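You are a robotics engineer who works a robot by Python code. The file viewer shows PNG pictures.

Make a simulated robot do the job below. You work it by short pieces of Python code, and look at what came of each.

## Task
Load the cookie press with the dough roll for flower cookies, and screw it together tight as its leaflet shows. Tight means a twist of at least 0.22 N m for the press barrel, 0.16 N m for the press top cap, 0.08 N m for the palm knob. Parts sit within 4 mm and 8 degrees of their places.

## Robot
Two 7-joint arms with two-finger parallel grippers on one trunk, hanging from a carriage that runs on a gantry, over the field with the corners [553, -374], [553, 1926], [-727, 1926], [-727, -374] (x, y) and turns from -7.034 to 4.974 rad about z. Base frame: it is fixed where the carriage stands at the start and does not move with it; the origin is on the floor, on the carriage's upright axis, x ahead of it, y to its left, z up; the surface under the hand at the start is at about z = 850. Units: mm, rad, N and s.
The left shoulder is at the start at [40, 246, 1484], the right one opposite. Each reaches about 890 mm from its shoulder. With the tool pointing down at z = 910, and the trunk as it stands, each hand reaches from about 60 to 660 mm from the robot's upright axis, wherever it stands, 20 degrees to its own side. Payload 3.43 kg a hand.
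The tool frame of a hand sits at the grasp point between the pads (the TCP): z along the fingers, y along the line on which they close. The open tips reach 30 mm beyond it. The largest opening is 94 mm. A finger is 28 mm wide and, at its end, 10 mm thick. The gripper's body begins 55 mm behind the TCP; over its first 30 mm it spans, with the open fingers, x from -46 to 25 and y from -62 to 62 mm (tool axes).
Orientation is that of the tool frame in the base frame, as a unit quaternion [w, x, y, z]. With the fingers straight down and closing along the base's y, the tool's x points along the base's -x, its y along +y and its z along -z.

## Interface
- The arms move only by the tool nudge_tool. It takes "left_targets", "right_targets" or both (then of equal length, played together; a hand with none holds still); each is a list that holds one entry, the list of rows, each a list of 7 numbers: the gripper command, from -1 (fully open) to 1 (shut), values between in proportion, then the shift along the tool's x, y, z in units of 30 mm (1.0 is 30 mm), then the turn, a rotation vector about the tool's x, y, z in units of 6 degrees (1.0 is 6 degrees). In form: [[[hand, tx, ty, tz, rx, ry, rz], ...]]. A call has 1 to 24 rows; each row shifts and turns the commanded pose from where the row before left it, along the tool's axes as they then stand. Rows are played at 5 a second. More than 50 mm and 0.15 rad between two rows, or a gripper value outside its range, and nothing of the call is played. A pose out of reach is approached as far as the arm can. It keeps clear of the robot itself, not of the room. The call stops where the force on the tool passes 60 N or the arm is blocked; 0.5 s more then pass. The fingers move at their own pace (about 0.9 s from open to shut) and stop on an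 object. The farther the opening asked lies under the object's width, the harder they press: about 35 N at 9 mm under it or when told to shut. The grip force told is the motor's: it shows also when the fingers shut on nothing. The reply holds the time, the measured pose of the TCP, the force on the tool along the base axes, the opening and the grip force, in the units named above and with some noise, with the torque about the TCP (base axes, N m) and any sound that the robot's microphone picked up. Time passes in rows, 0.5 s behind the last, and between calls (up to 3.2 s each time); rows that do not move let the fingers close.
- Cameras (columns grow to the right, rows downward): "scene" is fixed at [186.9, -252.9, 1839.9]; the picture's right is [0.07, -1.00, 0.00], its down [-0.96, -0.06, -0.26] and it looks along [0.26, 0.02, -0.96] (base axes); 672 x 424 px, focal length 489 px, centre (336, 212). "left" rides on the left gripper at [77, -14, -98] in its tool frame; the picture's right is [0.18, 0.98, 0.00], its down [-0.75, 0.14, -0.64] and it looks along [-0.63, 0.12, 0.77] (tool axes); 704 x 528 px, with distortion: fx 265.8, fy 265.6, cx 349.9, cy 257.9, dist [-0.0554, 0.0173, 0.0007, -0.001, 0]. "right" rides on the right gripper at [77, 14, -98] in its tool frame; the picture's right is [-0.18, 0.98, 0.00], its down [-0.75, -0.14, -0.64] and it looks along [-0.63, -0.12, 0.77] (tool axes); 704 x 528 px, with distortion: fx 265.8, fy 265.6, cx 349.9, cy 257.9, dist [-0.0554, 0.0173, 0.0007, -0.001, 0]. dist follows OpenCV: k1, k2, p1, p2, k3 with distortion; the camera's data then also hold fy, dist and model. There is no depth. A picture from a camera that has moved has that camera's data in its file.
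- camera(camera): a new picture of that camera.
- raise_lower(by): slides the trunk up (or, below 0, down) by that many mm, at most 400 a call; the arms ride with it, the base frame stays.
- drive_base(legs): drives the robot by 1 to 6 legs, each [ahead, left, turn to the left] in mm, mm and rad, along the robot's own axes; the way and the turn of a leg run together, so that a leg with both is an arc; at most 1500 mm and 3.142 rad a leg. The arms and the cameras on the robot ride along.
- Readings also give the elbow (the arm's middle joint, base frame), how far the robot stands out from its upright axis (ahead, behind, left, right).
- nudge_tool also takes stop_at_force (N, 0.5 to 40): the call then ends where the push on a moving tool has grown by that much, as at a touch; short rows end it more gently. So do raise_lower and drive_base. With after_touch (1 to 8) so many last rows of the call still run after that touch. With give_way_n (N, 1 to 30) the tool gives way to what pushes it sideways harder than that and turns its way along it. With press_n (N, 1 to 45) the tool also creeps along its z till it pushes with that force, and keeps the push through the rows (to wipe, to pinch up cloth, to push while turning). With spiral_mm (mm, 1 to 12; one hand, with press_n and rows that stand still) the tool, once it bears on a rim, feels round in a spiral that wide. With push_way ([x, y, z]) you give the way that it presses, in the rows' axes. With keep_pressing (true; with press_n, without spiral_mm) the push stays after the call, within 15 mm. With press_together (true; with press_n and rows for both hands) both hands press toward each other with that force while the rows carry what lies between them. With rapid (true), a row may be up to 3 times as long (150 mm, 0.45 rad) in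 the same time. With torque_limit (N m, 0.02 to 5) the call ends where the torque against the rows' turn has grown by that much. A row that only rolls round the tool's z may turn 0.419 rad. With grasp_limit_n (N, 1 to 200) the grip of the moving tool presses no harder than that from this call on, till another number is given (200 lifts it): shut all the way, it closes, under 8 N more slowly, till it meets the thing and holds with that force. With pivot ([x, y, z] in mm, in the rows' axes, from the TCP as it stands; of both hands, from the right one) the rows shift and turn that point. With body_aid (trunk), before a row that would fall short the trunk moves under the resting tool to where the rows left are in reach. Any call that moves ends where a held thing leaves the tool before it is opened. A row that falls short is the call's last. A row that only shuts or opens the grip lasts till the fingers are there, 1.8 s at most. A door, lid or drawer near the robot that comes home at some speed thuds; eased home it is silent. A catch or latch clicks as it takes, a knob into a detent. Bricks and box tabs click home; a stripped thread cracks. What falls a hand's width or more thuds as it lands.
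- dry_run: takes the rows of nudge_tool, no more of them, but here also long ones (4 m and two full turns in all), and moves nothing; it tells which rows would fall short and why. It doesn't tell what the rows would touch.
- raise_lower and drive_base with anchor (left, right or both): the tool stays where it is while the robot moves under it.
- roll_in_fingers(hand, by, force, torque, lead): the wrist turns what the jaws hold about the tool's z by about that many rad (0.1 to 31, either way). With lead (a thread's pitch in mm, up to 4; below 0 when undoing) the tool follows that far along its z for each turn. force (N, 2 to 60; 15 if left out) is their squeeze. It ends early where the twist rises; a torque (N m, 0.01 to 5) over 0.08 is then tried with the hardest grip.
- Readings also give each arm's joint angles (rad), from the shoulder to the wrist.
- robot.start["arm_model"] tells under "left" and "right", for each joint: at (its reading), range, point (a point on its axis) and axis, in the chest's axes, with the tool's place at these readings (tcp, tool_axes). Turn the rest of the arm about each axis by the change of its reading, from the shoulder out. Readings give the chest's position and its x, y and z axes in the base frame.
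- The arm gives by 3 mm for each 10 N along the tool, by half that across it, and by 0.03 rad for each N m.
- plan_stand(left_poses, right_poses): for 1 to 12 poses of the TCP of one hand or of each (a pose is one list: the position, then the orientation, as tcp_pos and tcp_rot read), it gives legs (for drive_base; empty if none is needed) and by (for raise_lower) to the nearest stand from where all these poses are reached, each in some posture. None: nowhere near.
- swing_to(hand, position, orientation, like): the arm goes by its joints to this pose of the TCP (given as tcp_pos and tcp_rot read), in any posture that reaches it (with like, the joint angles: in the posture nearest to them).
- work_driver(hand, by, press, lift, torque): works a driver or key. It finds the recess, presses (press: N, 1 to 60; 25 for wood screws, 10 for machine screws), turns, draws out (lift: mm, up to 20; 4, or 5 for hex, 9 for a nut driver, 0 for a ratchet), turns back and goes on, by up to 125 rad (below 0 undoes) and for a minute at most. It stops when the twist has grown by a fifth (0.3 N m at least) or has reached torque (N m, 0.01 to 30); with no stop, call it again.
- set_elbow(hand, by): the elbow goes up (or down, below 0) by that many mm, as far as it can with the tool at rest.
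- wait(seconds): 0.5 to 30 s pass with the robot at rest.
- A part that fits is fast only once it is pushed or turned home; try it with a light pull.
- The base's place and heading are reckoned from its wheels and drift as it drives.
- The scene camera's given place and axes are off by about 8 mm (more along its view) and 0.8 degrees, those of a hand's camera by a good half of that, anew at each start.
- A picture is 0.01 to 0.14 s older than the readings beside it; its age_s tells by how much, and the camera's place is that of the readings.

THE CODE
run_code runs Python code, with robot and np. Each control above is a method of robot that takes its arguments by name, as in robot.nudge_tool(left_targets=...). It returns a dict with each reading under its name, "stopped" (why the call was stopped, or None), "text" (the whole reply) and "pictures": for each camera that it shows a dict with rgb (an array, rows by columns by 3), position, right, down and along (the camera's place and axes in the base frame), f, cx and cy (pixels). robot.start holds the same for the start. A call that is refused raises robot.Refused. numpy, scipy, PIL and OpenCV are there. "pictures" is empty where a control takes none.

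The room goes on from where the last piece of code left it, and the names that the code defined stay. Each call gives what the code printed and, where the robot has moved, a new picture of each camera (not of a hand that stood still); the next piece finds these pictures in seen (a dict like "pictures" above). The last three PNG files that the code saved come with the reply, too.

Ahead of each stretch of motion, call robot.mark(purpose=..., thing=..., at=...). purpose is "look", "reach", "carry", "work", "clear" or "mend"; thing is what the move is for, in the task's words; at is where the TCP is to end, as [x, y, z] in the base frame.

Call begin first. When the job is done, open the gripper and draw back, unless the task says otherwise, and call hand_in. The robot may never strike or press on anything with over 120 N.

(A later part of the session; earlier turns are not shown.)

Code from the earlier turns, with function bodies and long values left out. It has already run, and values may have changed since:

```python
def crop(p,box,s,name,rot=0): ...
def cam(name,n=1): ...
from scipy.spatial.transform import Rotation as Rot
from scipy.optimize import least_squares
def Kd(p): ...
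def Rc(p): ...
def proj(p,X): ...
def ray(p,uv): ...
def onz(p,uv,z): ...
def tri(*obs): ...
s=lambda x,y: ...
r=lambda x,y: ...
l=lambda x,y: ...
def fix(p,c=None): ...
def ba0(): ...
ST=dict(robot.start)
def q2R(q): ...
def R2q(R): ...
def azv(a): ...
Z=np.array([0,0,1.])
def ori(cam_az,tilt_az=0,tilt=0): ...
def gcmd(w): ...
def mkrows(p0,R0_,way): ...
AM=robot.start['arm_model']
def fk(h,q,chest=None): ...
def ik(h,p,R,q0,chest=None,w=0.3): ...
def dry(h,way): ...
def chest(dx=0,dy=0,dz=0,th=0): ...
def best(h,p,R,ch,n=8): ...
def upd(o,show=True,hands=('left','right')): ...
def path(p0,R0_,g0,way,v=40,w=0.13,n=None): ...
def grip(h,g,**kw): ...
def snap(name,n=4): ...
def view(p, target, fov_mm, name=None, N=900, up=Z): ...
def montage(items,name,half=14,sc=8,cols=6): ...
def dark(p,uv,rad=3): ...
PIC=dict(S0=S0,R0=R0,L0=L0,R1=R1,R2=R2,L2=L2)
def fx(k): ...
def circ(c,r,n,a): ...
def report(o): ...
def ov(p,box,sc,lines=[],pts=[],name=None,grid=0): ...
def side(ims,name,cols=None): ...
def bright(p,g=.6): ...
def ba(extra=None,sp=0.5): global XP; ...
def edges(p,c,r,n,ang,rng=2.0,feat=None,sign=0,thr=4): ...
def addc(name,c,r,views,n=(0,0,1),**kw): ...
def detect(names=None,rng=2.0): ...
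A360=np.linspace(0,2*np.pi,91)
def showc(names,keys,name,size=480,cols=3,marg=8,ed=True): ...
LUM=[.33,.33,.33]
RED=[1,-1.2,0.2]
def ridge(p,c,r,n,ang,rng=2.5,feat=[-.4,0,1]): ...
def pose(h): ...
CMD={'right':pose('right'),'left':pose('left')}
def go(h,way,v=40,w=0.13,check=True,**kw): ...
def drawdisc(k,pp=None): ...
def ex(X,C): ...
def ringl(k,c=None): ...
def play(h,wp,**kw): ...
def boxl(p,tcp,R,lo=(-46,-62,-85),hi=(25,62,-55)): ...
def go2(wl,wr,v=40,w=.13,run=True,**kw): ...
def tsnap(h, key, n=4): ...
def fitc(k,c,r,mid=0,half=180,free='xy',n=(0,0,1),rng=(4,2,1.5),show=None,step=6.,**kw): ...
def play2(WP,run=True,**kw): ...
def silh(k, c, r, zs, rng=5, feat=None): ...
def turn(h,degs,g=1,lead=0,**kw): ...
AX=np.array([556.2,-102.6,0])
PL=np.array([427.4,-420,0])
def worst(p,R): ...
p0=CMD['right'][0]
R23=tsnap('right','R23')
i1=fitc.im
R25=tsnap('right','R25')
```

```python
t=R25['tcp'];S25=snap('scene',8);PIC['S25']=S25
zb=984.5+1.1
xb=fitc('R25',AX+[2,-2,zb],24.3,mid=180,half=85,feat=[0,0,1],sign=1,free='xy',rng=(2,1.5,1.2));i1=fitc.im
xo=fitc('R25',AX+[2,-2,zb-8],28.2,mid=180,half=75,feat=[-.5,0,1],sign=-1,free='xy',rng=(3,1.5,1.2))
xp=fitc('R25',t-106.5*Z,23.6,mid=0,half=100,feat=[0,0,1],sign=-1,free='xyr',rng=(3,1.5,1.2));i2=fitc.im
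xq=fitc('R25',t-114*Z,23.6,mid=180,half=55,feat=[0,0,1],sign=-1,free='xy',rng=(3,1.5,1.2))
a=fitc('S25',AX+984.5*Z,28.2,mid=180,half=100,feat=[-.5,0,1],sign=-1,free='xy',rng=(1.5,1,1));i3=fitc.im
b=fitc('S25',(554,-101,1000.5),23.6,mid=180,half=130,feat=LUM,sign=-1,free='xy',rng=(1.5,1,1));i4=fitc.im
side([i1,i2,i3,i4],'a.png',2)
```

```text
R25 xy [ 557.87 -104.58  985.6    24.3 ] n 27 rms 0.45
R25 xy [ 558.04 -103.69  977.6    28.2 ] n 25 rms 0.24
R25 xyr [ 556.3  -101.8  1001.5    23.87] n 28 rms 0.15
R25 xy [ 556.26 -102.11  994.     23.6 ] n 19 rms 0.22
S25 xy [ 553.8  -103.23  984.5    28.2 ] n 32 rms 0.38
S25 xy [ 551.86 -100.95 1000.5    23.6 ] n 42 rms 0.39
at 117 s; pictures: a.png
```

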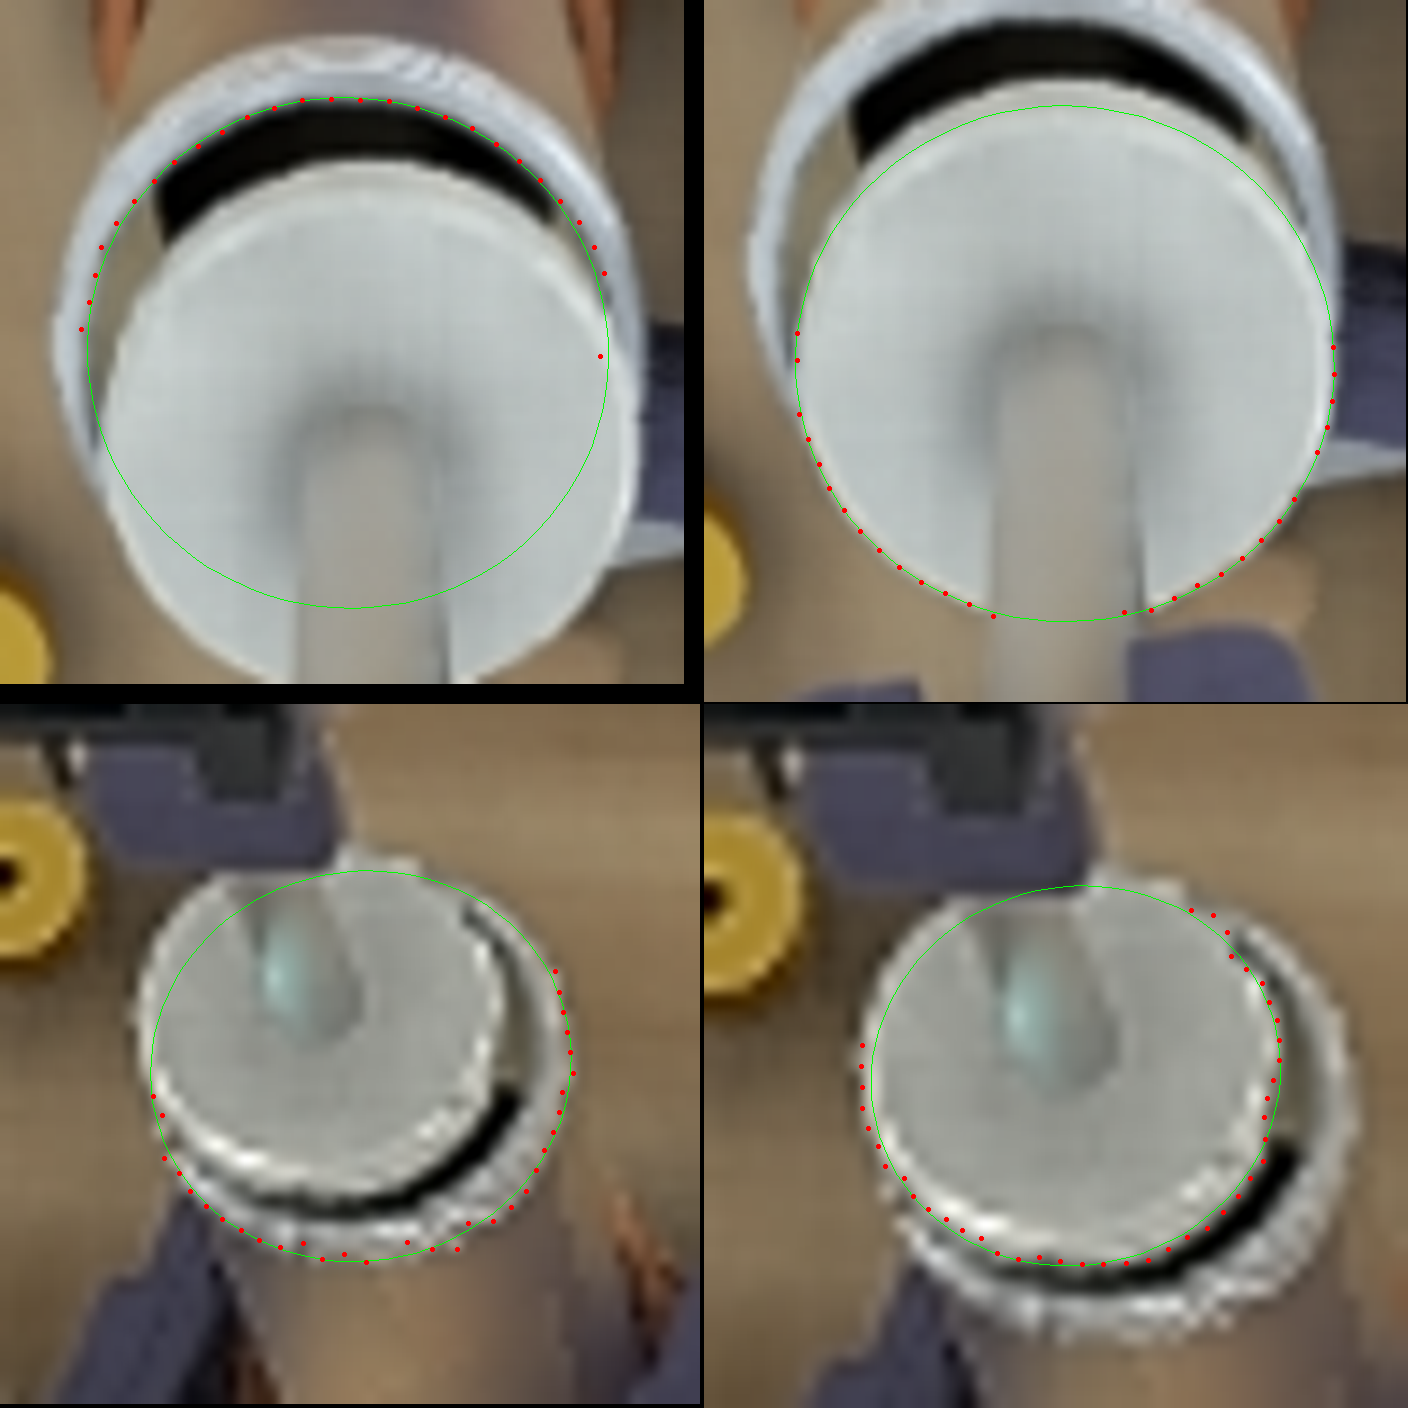

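```python
CMD['right']=(CMD['right'][0]+[-1.8,2.1,-1.1],Rot.from_rotvec(np.radians([0,-.08,.24])).as_matrix()@CMD['right'][1])
Rr=ori(270)
zs=[1105,1102,1100,1098.5,1097,1095,1092]+list(np.linspace(1087,1057,7))+[1054,1052,1050.5,1049,1048,1047,1046,1045]
o=play('right',[(AX+z*Z,Rr,1) for z in zs],stop_at_force=3)
R26=tsnap('right','R26')
ov(R26,(280,120,420,290),5,name='a.png')
```

```text
stopped: stopped in row 21 (right hand): the force on the tool changed by as much as was asked; the commanded pose now lies on the row's line, as far along as the tool got
right [556.2, -104.4, 1051.9] az 270.2 z [-0.003 -0.006 -1.   ] F [-0.6, 0.1, 0.4] M [0.08, -0.01, -0.02] open 11.3 grip 23.2 q [1.717, 0.244, -2.063, 1.339, -1.161, 0.241, 1.107]
   right joints allow a turn about the tool's z of : [1.92, -4.363]
   stopped in row 21 (right hand) : the force on the tool changed by as much as was asked; the commanded pose now lies on the row's line, as far along as the tool got
   at [ 556.3 -104.8 1051.3] err [ 0.1 -2.2  6.3] chest z 1384.3
at 122 s; pictures: scene, right, a.png
```

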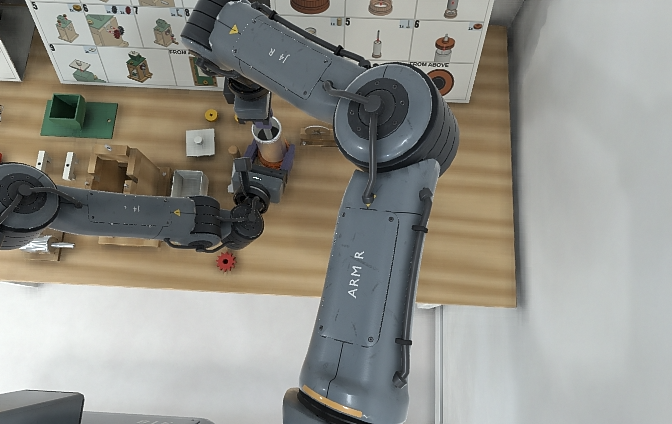

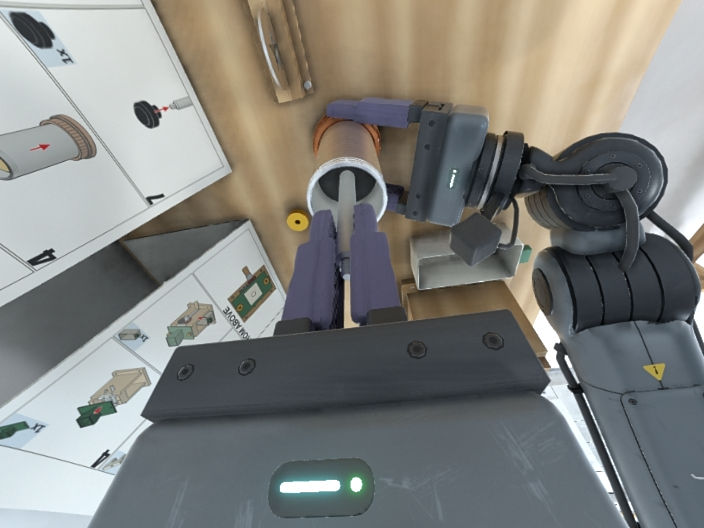

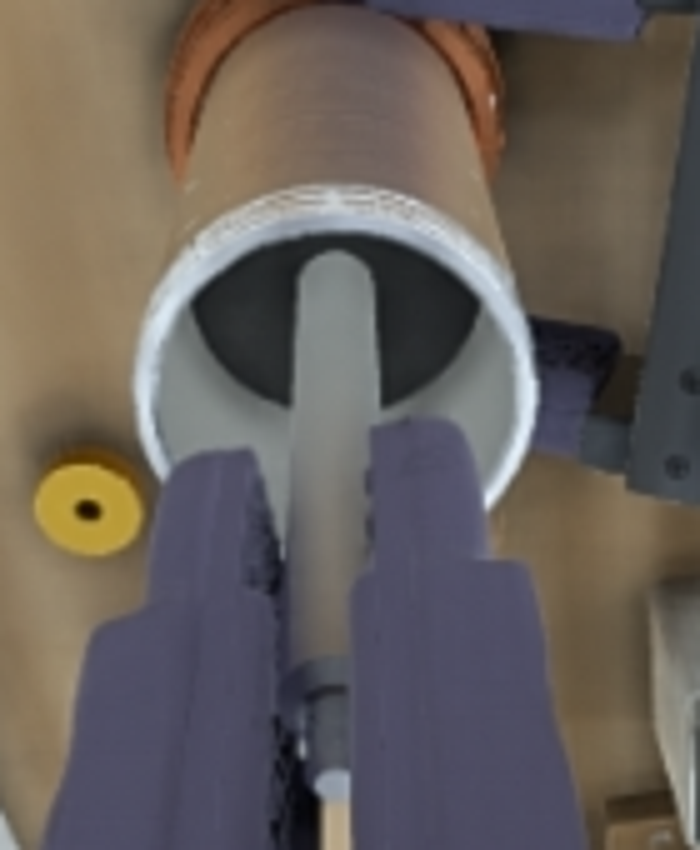

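```python
robot.mark(purpose='clear',thing='plunger',at=list(CMD['right'][0]))
o=grip('right',gcmd(60))
R27=tsnap('right','R27');PIC['S27']=snap('scene',6);t=R27['tcp'];print(t,R27['meas'])
xb=fitc('R27',AX+984.5*Z,24.3,mid=180,half=150,feat=[0,0,1],sign=1,free='xyr',rng=(2,1.5,1.2));i1=fitc.im
xo=fitc('R27',AX+984.5*Z,27.5,mid=0,half=100,feat=[-.5,0,1],sign=-1,free='xyr',rng=(2,1.5,1.2))
side([i1,ov(R27,(310,220,385,295),9,[proj(fx('R27'),circ(AX+z*Z,r_,(0,0,1),A360)) for z,r_ in((1048,6),(1060,3))],grid=10)],'a.png')
```

```text
stopped: None
right [556.1, -104.7, 1051.7] az 270.2 z [-0.003 -0.003 -1.   ] F [0.0, 0.0, -0.8] M [-0.04, -0.03, -0.01] open 60.4 grip 0.1 q [1.717, 0.246, -2.063, 1.34, -1.161, 0.241, 1.107]
   left_mean force : [0.03, -0.07, 0.02]
   right_mean force : [-0.16, 0.14, 0.04]
   right joints allow a turn about the tool's z of : [1.92, -4.363]
[ 556.278 -104.788 1051.34 ] (array([ 556.125, -105.024, 1051.192]), array([[ 0.004, -1.   , -0.004],
       [-1.   , -0.004, -0.002],
       [ 0.002,  0.004, -1.   ]]))
R27 xyr [ 556.06 -102.25  984.5    24.73] n 48 rms 0.49
R27 xyr [ 556.37 -102.35  984.5    27.56] n 29 rms 0.12
at 123 s; pictures: scene, right, a.png
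```

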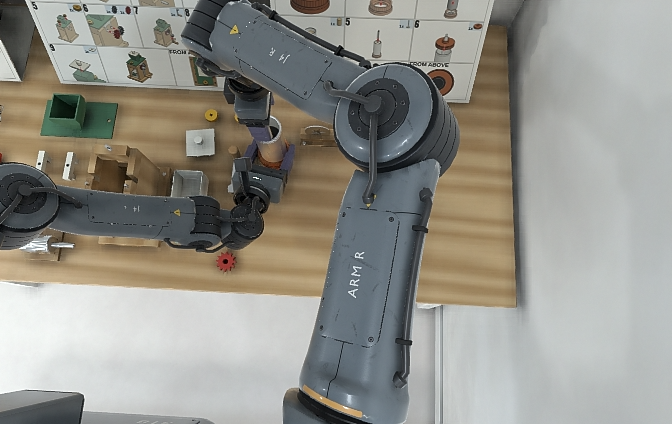

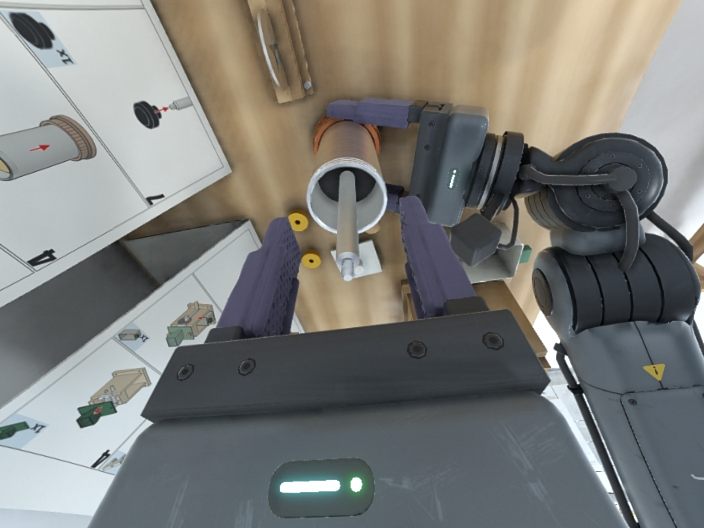

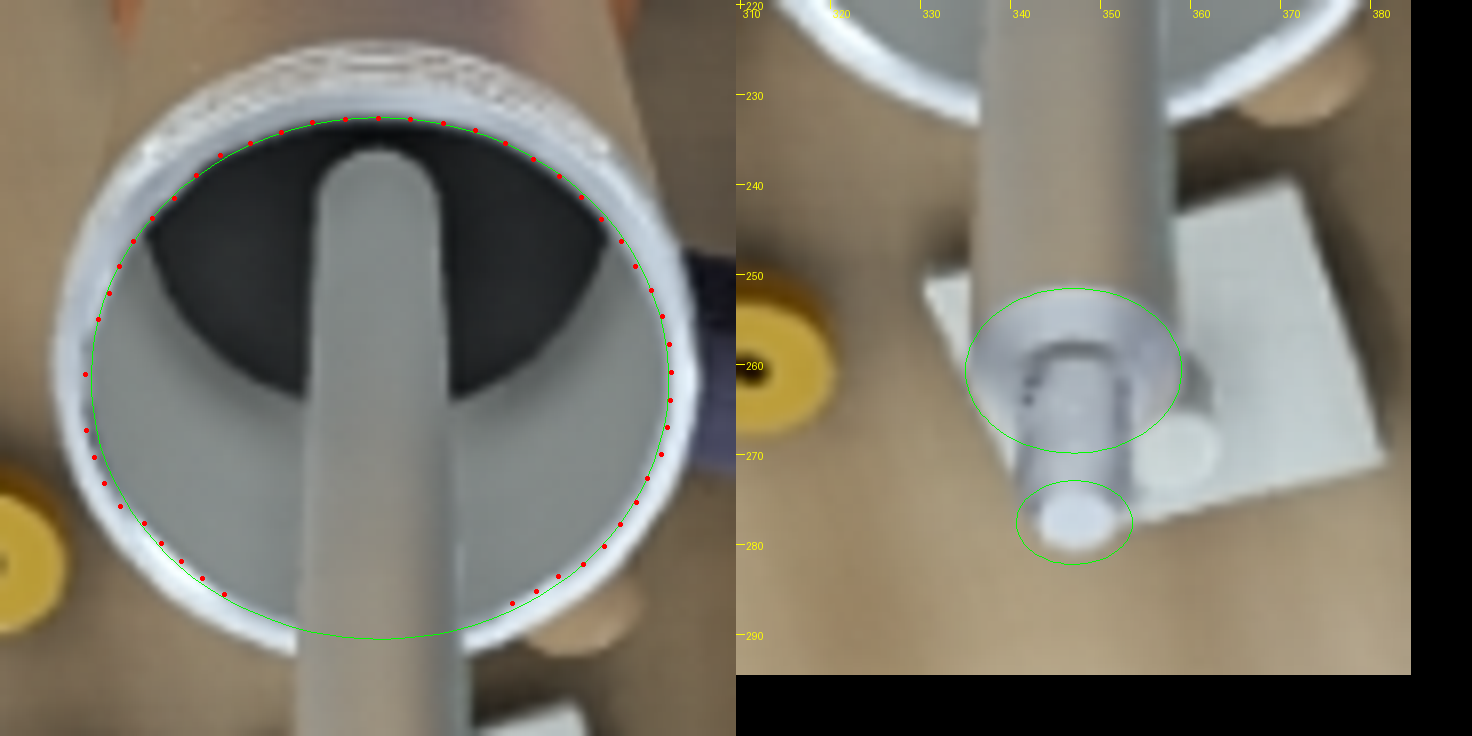

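```python
CP=np.array([338.5,-276.5,0])
robot.mark(purpose='reach',thing='press top cap',at=list(CP+887*Z))
o=go('right',[((548,-175,1051),ori(272)),((420,-255,985),ori(315),gcmd(84)),(CP+915*Z,ori(345))],v=32)
print(ST['right_elbow'],ST['stands out'])
R28=tsnap('right','R28')
x=fitc('R28',CP+874*Z,6.5,feat=LUM,sign=1,free='xyr');i1=fitc.im
x=fitc('R28',CP+865*Z,32.8,half=100,feat=RED,sign=-1,free='xyr');i2=fitc.im
x=fitc('R28',CP+850*Z,32.3,mid=180,half=70,feat=RED,sign=-1,free='xy')
side([i1,i2],'a.png')
```

```text
stopped: None
right [338.6, -274.8, 911.9] az 344.7 z [ 0.004 -0.001 -1.   ] F [-0.8, 0.4, 0.1] M [0.01, 0.01, 0.0] open 83.6 grip 0.0 q [1.456, 0.922, -2.175, 2.026, -0.951, -0.354, -0.291]
   right joints allow a turn about the tool's z of : [3.316, -2.793]
   at [ 337.9 -275.1  912.8] err [-0.6  1.4 -2.2] [-0.11 -0.08 -0.15] chest z 1384.1
[262.3, -499.1, 1343.4] [583.0, 94.0, 310.0, 581.0]
R28 xyr [ 338.15 -277.12  874.      6.59] n 60 rms 0.15
R28 xyr [ 338.37 -277.26  865.     33.05] n 34 rms 0.09
R28 xy [ 338.75 -277.43  850.     32.3 ] n 24 rms 0.41
at 126 s; pictures: scene, right, a.png
```

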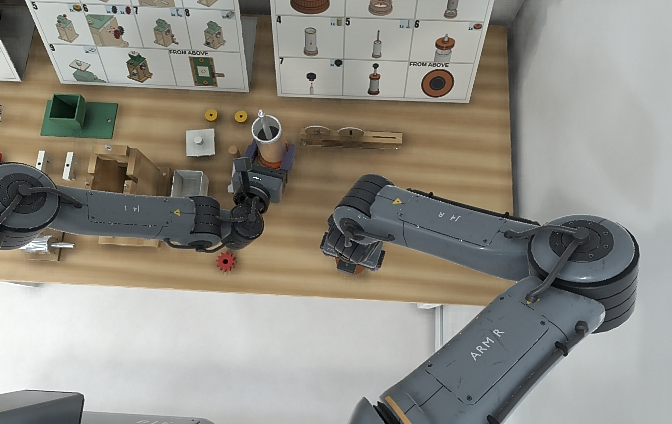

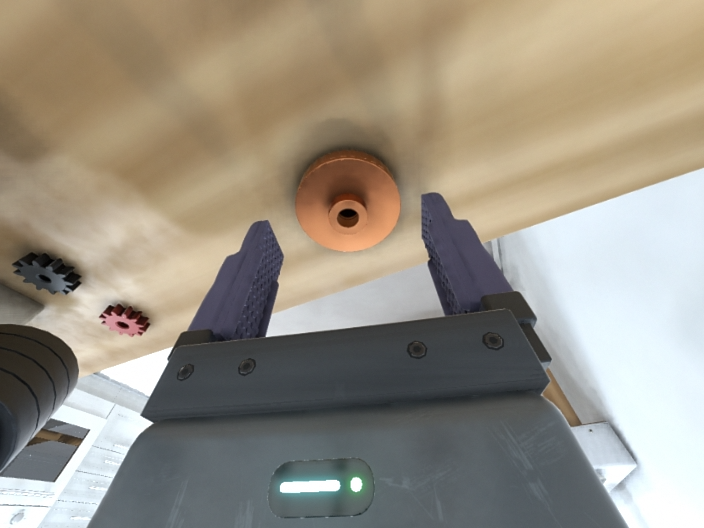

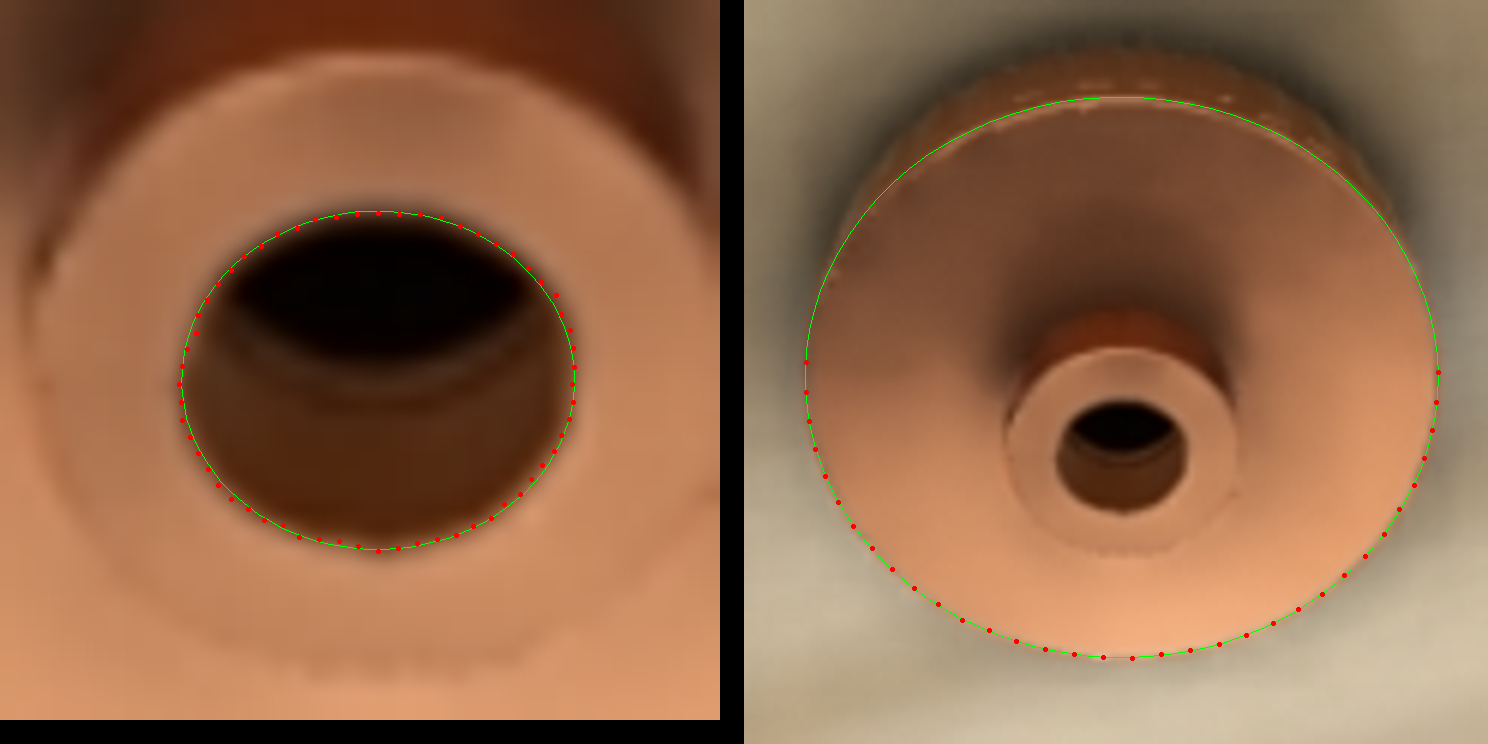

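```python
CMD['right']=(CMD['right'][0]+[-.7,1.2,-1.9],CMD['right'][1])
o=go('right',[(CP+887*Z,ori(345))],v=14)
o=grip('right',1,grasp_limit_n=22)
R29=tsnap('right','R29');assert 62<ST['right_opening']<68
t=R29['tcp'];x=fitc('R29',t-13*Z,6.55,feat=LUM,sign=1,free='xyr');print(R29['R'].T@(x[:3]-t))
x=fitc('R29',t-22*Z,32.7,half=60,feat=RED,sign=-1,free='xy');print(R29['R'].T@(x[:3]-t))
print(dry('right',[(CP+915*Z,ori(345)),((450,-228,1015),ori(385)),((535,-168,1106),ori(435)),(AX+1106*Z,ori(480)),(AX+1012*Z,ori(480)),(AX+1012*Z,ori(380)),(AX+1012*Z,ori(270)),(AX+1012*Z,ori(165))]))
```

```text
stopped: None
right [338.5, -277.1, 887.3] az 344.7 z [ 0. -0. -1.] F [0.2, 0.1, 0.0] M [-0.01, -0.01, 0.0] open 83.6 grip 0.1 q [1.395, 0.895, -2.183, 1.958, -0.892, -0.368, -0.335]
   right joints allow a turn about the tool's z of : [3.491, -2.793]
   at [ 337.9 -277.9  886.6] err [-0.6 -1.4 -0.4] [-0.08  0.03 -0.21] chest z 1384.1
stopped: None
right [338.5, -276.9, 887.2] az 344.7 z [ 0.     0.002 -1.   ] F [0.4, -1.1, 0.5] M [-0.02, 0.0, 0.0] open 65.6 grip 21.0 q [1.393, 0.895, -2.183, 1.96, -0.89, -0.368, -0.335]
   left_mean force : [-0.09, 0.46, 0.6]
   right_mean force : [-0.29, -0.18, 0.06]
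   right joints allow a turn about the tool's z of : [3.491, -2.793]
R29 xyr [ 338.35 -276.54  874.      6.63] n 60 rms 0.12
[-0.131  0.081 13.   ]
R29 xy [ 338.39 -276.62  865.     32.7 ] n 20 rms 0.09
[-0.074  0.147 22.   ]
every row is in reach
at 129 s; pictures: scene, right
```

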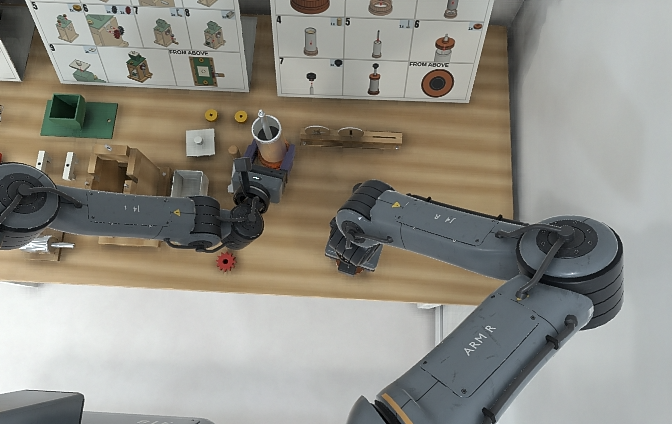

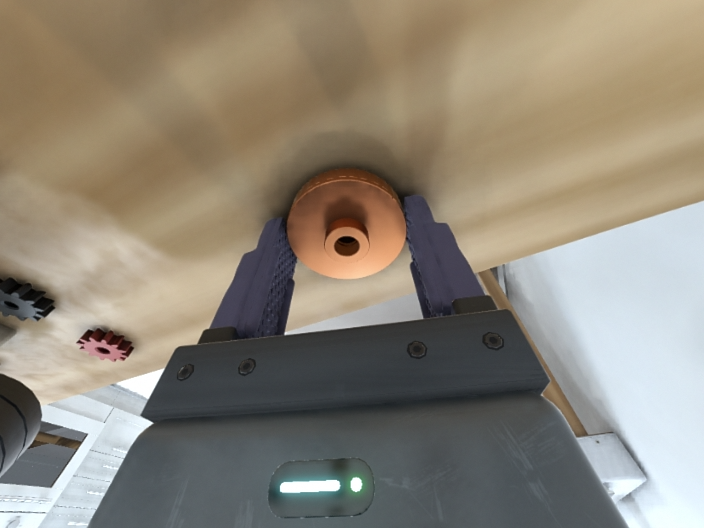

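```python
AX=np.array([556.1,-102.6,0])
robot.mark(purpose='carry',thing='press top cap',at=list(AX+1015*Z))
o=go('right',[(CP+915*Z,ori(345)),((450,-228,1015),ori(385)),((535,-168,1106),ori(435)),(AX+1104*Z,ori(480))],v=36,w=.14)
R30=tsnap('right','R30');t=R30['tcp']
xb=fitc('R30',AX+984.5*Z,24.4,mid=180,half=70,feat=[0,0,1],sign=1,free='xy',rng=(3,1.5,1.2));i1=fitc.im
xo=fitc('R30',AX+976.5*Z,28.2,mid=180,half=70,feat=[-.5,0,1],sign=-1,free='xy',rng=(3,1.5,1.2));i2=fitc.im
x=fitc('R30',t-13*Z,6.55,feat=LUM,sign=1,free='xyr')
print([(n,XP[n]-onz(fx('R30'),dark(R30,proj(fx('R30'),XP[n])[0],5),XP[n][2])) for n in('y1','y2')])
side([i1,i2],'a.png')
```

```text
stopped: None
right [555.0, -104.5, 1104.8] az 120.0 z [ 0.001  0.002 -1.   ] F [-0.3, 0.1, -0.2] M [-0.02, 0.0, 0.01] open 65.5 grip 20.9 q [1.92, 0.22, -2.208, 1.442, -1.054, 0.407, -2.447]
   right joints allow a turn about the tool's z of : [5.585, -0.698]
   at [ 555.4 -103.2 1105. ] err [-0.7 -0.6  1. ] [ 0.01 -0.14  0.07] chest z 1384.4
R30 xy [ 556.54 -101.1   984.5    24.4 ] n 23 rms 0.24
R30 xy [ 556.67 -101.89  976.5    28.2 ] n 18 rms 0.25
R30 xyr [ 556.22 -102.44 1091.      6.71] n 58 rms 0.32
[('y1', array([-0.065, -0.53 ,  0.   ])), ('y2', array([ 0.023, -0.209,  0.   ]))]
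at 133 s; pictures: scene, right, a.png
```

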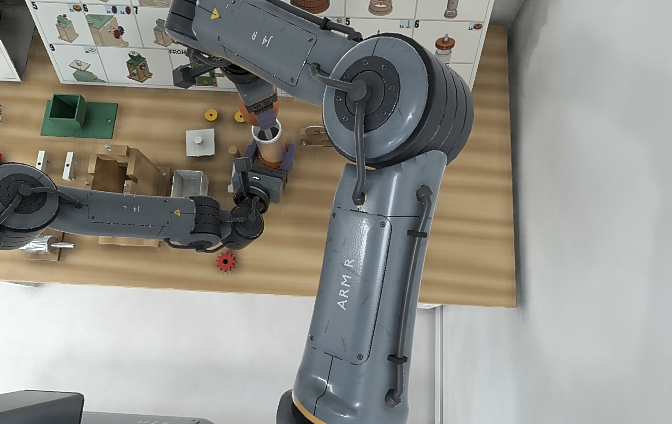

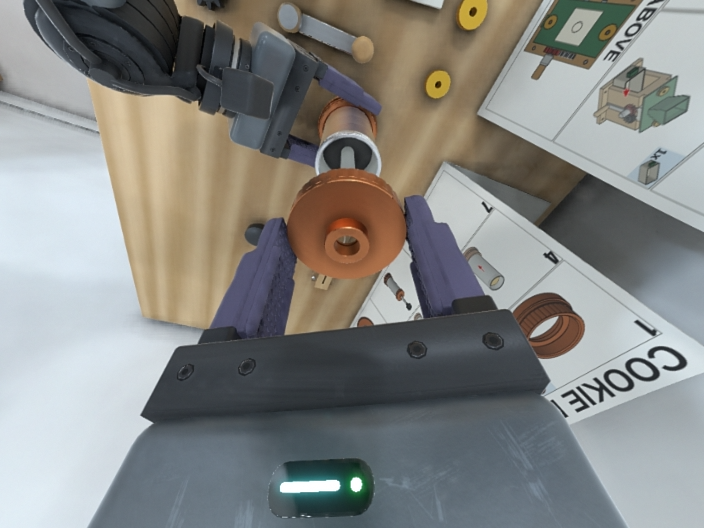

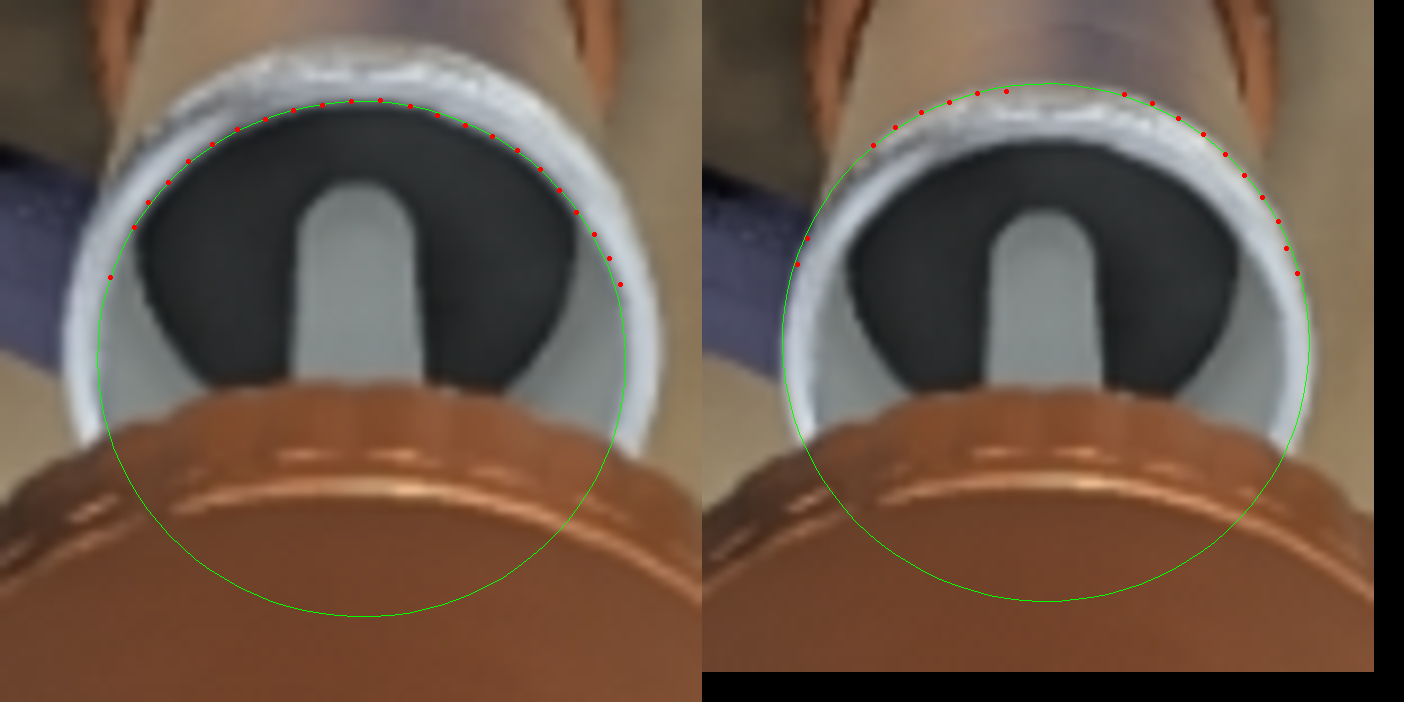

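```python
print([ (onz(fx('R27'),uv,z)-AX).round() for uv in((450,232),(453,250)) for z in (990,1010)],[(onz(fx('R30'),(272,100),z)-AX).round() for z in(990,1010)])
CMD['right']=(CMD['right'][0]+[-.6,-.8,.6],CMD['right'][1]);Rr=ori(480)
zs=[1100,1095,1090,1086,1082,1078,1075,1072,1068]+list(np.linspace(1061,1029,5))+[1025,1022.5,1020.5,1019,1017.5,1016,1014.5,1013,1011.5,1010]
o=play('right',[(AX+z*Z,Rr,1) for z in zs],stop_at_force=3)
R31=tsnap('right','R31');L31=tsnap('left','L31')
ov(L31,(200,0,704,330),2,name='b.png')
```

```text
[array([-70.,  35., 990.]), array([ -63.,   20., 1010.]), array([-74.,  52., 990.]), array([ -66.,   35., 1010.])] [array([-67.,  32., 990.]), array([ -63.,   36., 1010.])]
stopped: stopped in row 21 (right hand): the force on the tool changed by as much as was asked; the commanded pose now lies on the row's line, as far along as the tool got
right [556.5, -102.9, 1015.9] az 120.0 z [-0.002  0.001 -1.   ] F [-1.5, 0.0, 1.0] M [0.0, 0.08, -0.01] open 65.5 grip 20.4 q [1.751, 0.175, -2.262, 1.339, -0.958, 0.316, -2.463]
   right joints allow a turn about the tool's z of : [5.76, -0.698]
   stopped in row 21 (right hand) : the force on the tool changed by as much as was asked; the commanded pose now lies on the row's line, as far along as the tool got
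   at [ 557.1 -102.4 1015.7] err [1.  0.2 5.7] chest z 1384.4
at 138 s; pictures: scene, right, b.png
```

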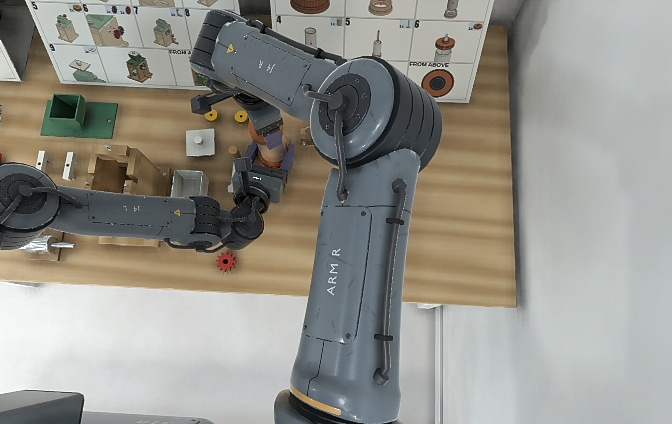

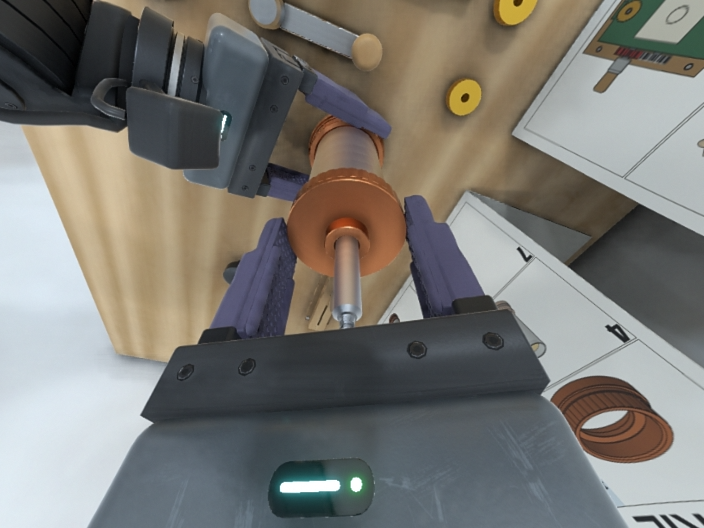

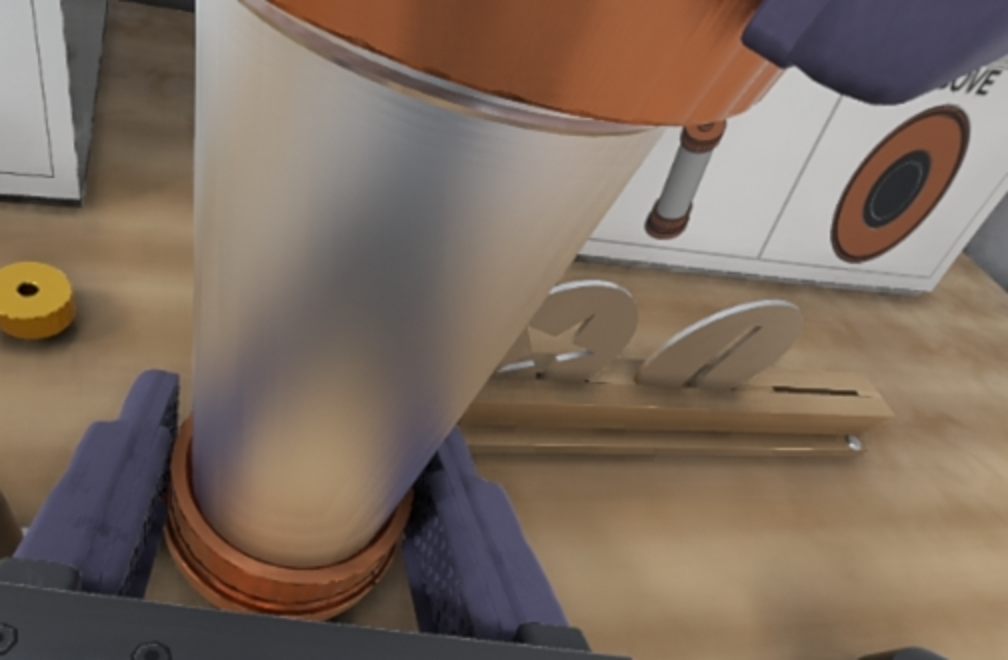

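```python
robot.mark(purpose='work',thing='press top cap',at=list(AX+1009*Z))
o=turn('right',[8]+[15]*20+[7],press_n=4,torque_limit=.15)
R32=tsnap('right','R32');L32=tsnap('left','L32')
t=R32['tcp'];x=fitc('R32',t-22*Z,32.7,half=60,feat=RED,sign=-1,free='xy');print(R32['R'].T@(x[:3]-t))
side([ov(PIC[k],(280,0,640,130),2) for k in('L31','L32')],'b.png',1)
```

```text
stopped: None
left [543.9, -99.8, 884.4] az 349.7 z [ 0.905 -0.173 -0.389] F [0.3, -0.1, -0.6] M [0.04, -0.01, -0.05] open 66.1 grip 34.5 q [1.107, -0.124, -2.361, 1.126, 0.178, -1.127, -1.021]
right [556.7, -104.1, 1015.7] az 164.7 z [ 0.001  0.004 -1.   ] F [-2.2, 1.9, 2.9] M [-0.02, 0.02, 0.01] open 65.5 grip 20.9 q [1.339, 0.284, -1.499, 1.159, -1.484, -0.204, 2.698]
   right joints allow a turn about the tool's z of : [0.175, -6.109]
   at [ 557.6 -103.2 1014.7]
R32 xy [ 557.03 -102.56  992.67   32.7 ] n 15 rms 0.11
[ 0.723  0.324 22.001]
at 143 s; pictures: scene, right, b.png
```

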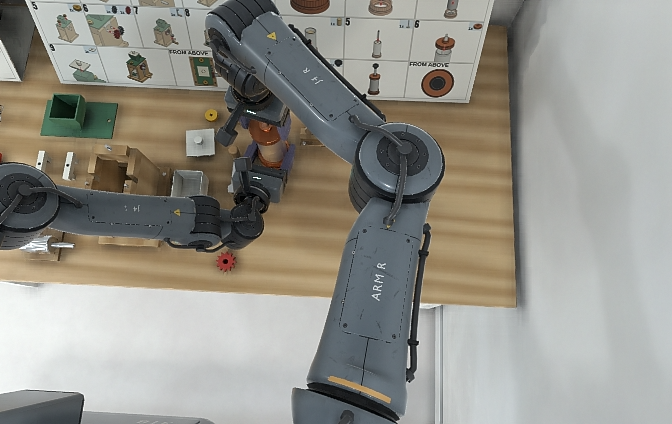

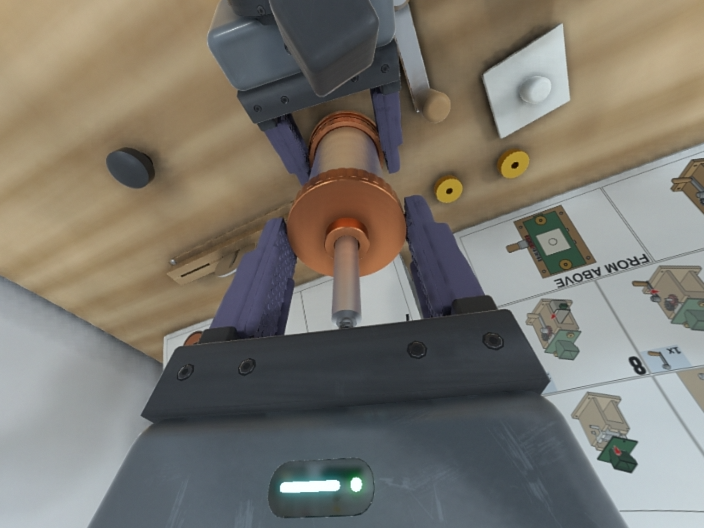

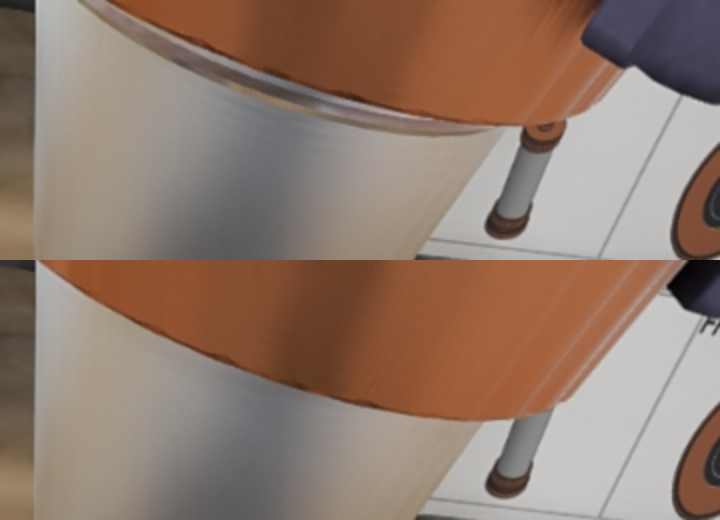

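```python
def capz(k,z0): return fitc(k,np.array([555.5,-102.6,z0]),32.5,mid=180,half=35,feat=RED,sign=-1,free='z',rng=(14,5,3),step=3.)
a=capz('L31',978.5);b=capz('L32',976)
p0,R0c=CMD['right'];g=gcmd(76)
d=np.array([-.8,.6,-.8])
wp=[(p0,R0c,g)]+path(p0,R0c,g,[(p0+d*.33,ori(270)),(p0+d*.66,ori(375)),(p0+d,ori(480))],w=.38)
o=play('right',wp)
R33=tsnap('right','R33');t=R33['tcp']
x=fitc('R33',t-22*Z,32.7,half=95,feat=RED,sign=-1,free='xyz',show='a.png');print(R33['R'].T@(x[:3]-t))
x=fitc('R29',R29['tcp']-22*Z,32.7,half=60,feat=RED,sign=-1,free='xyz');print(R29['R'].T@(x[:3]-R29['tcp']))
```

```text
L31 z [ 555.5  -102.6   979.56   32.5 ] n 19 rms 0.93
L32 z [ 555.5  -102.6   976.88   32.5 ] n 23 rms 1.08
stopped: None
right [556.4, -102.2, 1010.8] az 120.7 z [ 0.002 -0.001 -1.   ] F [0.7, 0.4, 0.1] M [0.03, 0.01, -0.04] open 76.4 grip 0.0 q [1.73, 0.178, -2.241, 1.326, -0.977, 0.297, -2.491]
   right joints allow a turn about the tool's z of : [5.76, -0.698]
   at [ 557.6 -102.2 1010.9] err [ 0.8  0.4 -3. ] chest z 1384.0
R33 xyz [ 556.87 -102.4   993.68   32.7 ] n 27 rms 0.16
[ 0.111  0.157 20.193]
R29 xyz [ 337.76 -276.33  864.31   32.7 ] n 20 rms 0.08
[-0.758  0.023 22.691]
at 148 s; pictures: scene, right, a.png
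```

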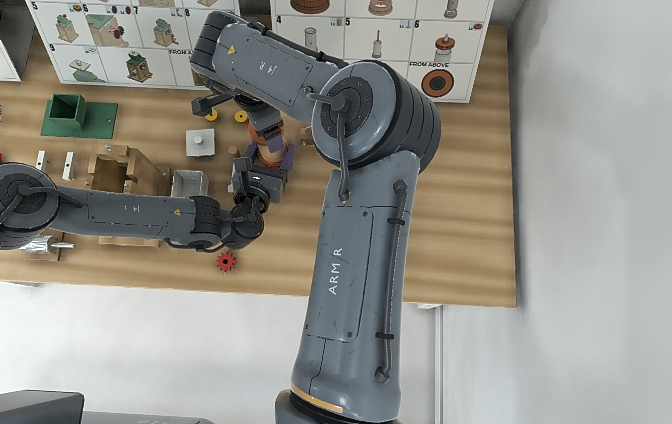

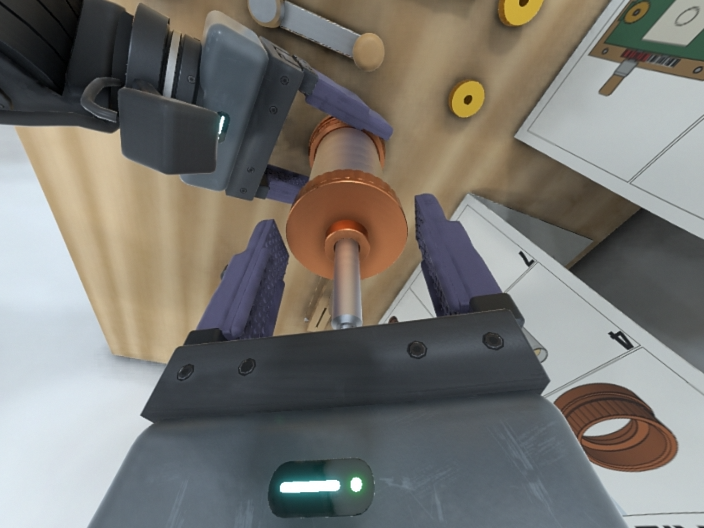

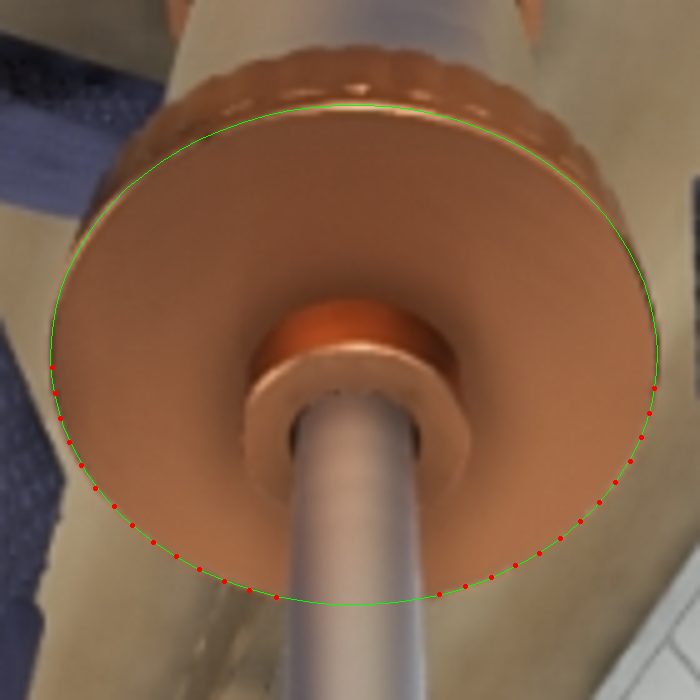

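```python
p0,R0c=CMD['right']
o=play('right',[(p0+1.3*Z,R0c,gcmd(72)),(p0+1.3*Z,R0c,1)],grasp_limit_n=12)
o=turn('right',[8]+[14]*21+[8],lead=3,torque_limit=.2)
R34=tsnap('right','R34');L34=tsnap('left','L34');b=capz('L34',974.5)
```

```text
stopped: None
right [557.3, -103.3, 1012.7] az 120.2 z [-0.001 -0.002 -1.   ] F [0.8, -0.8, 0.2] M [0.01, 0.0, 0.02] open 65.8 grip 10.6 q [1.731, 0.18, -2.239, 1.328, -0.981, 0.297, -2.482]
   right joints allow a turn about the tool's z of : [5.76, -0.698]
   at [ 557.8 -101.8 1012.9] err [ 1.   0.7 -2.2] chest z 1384.0
stopped: None
left [543.5, -99.7, 884.4] az 350.5 z [ 0.905 -0.169 -0.389] F [1.3, -0.3, 0.6] M [-0.02, 0.04, 0.07] open 66.1 grip 34.6 q [1.11, -0.12, -2.356, 1.133, 0.178, -1.129, -1.021]
right [556.3, -102.4, 1010.4] az 170.4 z [ 0.002 -0.002 -1.   ] F [-1.3, -0.2, 0.1] M [-0.01, 0.07, 0.0] open 65.8 grip 10.6 q [1.527, 0.265, -1.861, 1.237, -1.272, 0.056, 2.726]
   right joints allow a turn about the tool's z of : [0.349, -6.109]
   at [ 556.8 -101.5 1011.2]
L34 z [ 555.5  -102.6   974.07   32.5 ] n 24 rms 1.08
at 155 s; pictures: scene, right
```

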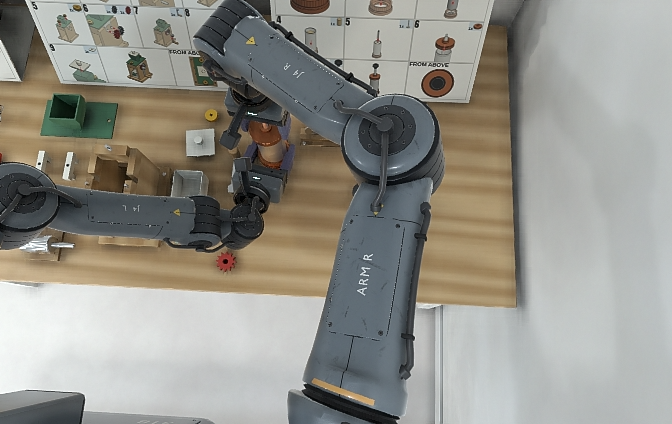

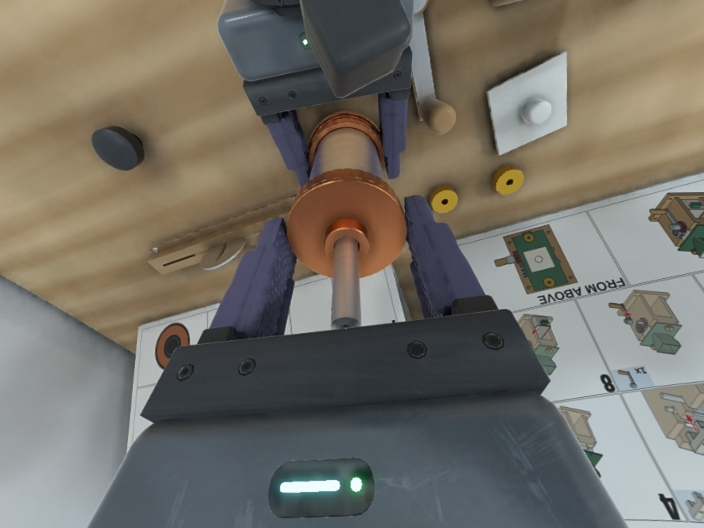

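```python
p0,R0c=CMD['right'];g=gcmd(76);d=np.array([-.2,0,.5])
wp=[(p0,R0c,g)]+path(p0,R0c,g,[(p0+d*.5,ori(275)),(p0+d,ori(380))],w=.38)
o=play('right',wp)
o=grip('right',1,grasp_limit_n=17)
o=turn('right',[4]*24,lead=3,torque_limit=.26)
L35=tsnap('left','L35');b=capz('L35',973.5)
```

```text
stopped: None
right [556.0, -104.3, 1011.4] az 20.0 z [ 0.001 -0.006 -1.   ] F [0.0, 0.3, -0.5] M [-0.01, 0.0, -0.02] open 75.9 grip 0.2 q [1.726, 0.18, -2.236, 1.326, -0.984, 0.291, -0.737]
   right joints allow a turn about the tool's z of : [4.014, -2.443]
   at [ 555.9 -103.9 1011.8] err [-0.7 -2.4  0.1] chest z 1385.4
stopped: None
right [556.1, -102.2, 1011.2] az 19.9 z [ 0.001 -0.004 -1.   ] F [-0.1, 0.7, 0.8] M [-0.01, -0.02, 0.03] open 65.5 grip 14.9 q [1.726, 0.18, -2.236, 1.326, -0.984, 0.291, -0.737]
   left_mean force : [-0.11, -0.07, -0.18]
   right_mean force : [-0.04, 0.43, 0.13]
   right joints allow a turn about the tool's z of : [4.014, -2.443]
stopped: stopped in row 23 (right hand): the torque grew by the amount asked; the commanded pose is now the measured one
left [543.7, -99.7, 884.3] az 349.8 z [ 0.906 -0.174 -0.387] F [0.1, -0.6, -0.5] M [-0.04, 0.0, 0.14] open 66.1 grip 34.8 q [1.114, -0.12, -2.365, 1.134, 0.183, -1.127, -1.019]
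right [556.8, -103.7, 1010.4] az 293.0 z [-0.008 -0.002 -1.   ] F [-0.3, 0.8, 0.0] M [0.03, 0.03, -0.1] open 65.4 grip 15.5 q [1.564, 0.251, -1.929, 1.244, -1.23, 0.112, 0.613]
   right joints allow a turn about the tool's z of : [2.443, -4.014]
   stopped in row 23 (right hand) : the torque grew by the amount asked; the commanded pose is now the measured one
   at [ 556.6 -102.8 1009.7]
L35 z [ 555.5  -102.6   973.31   32.5 ] n 24 rms 1.19
at 166 s; pictures: scene, right
```

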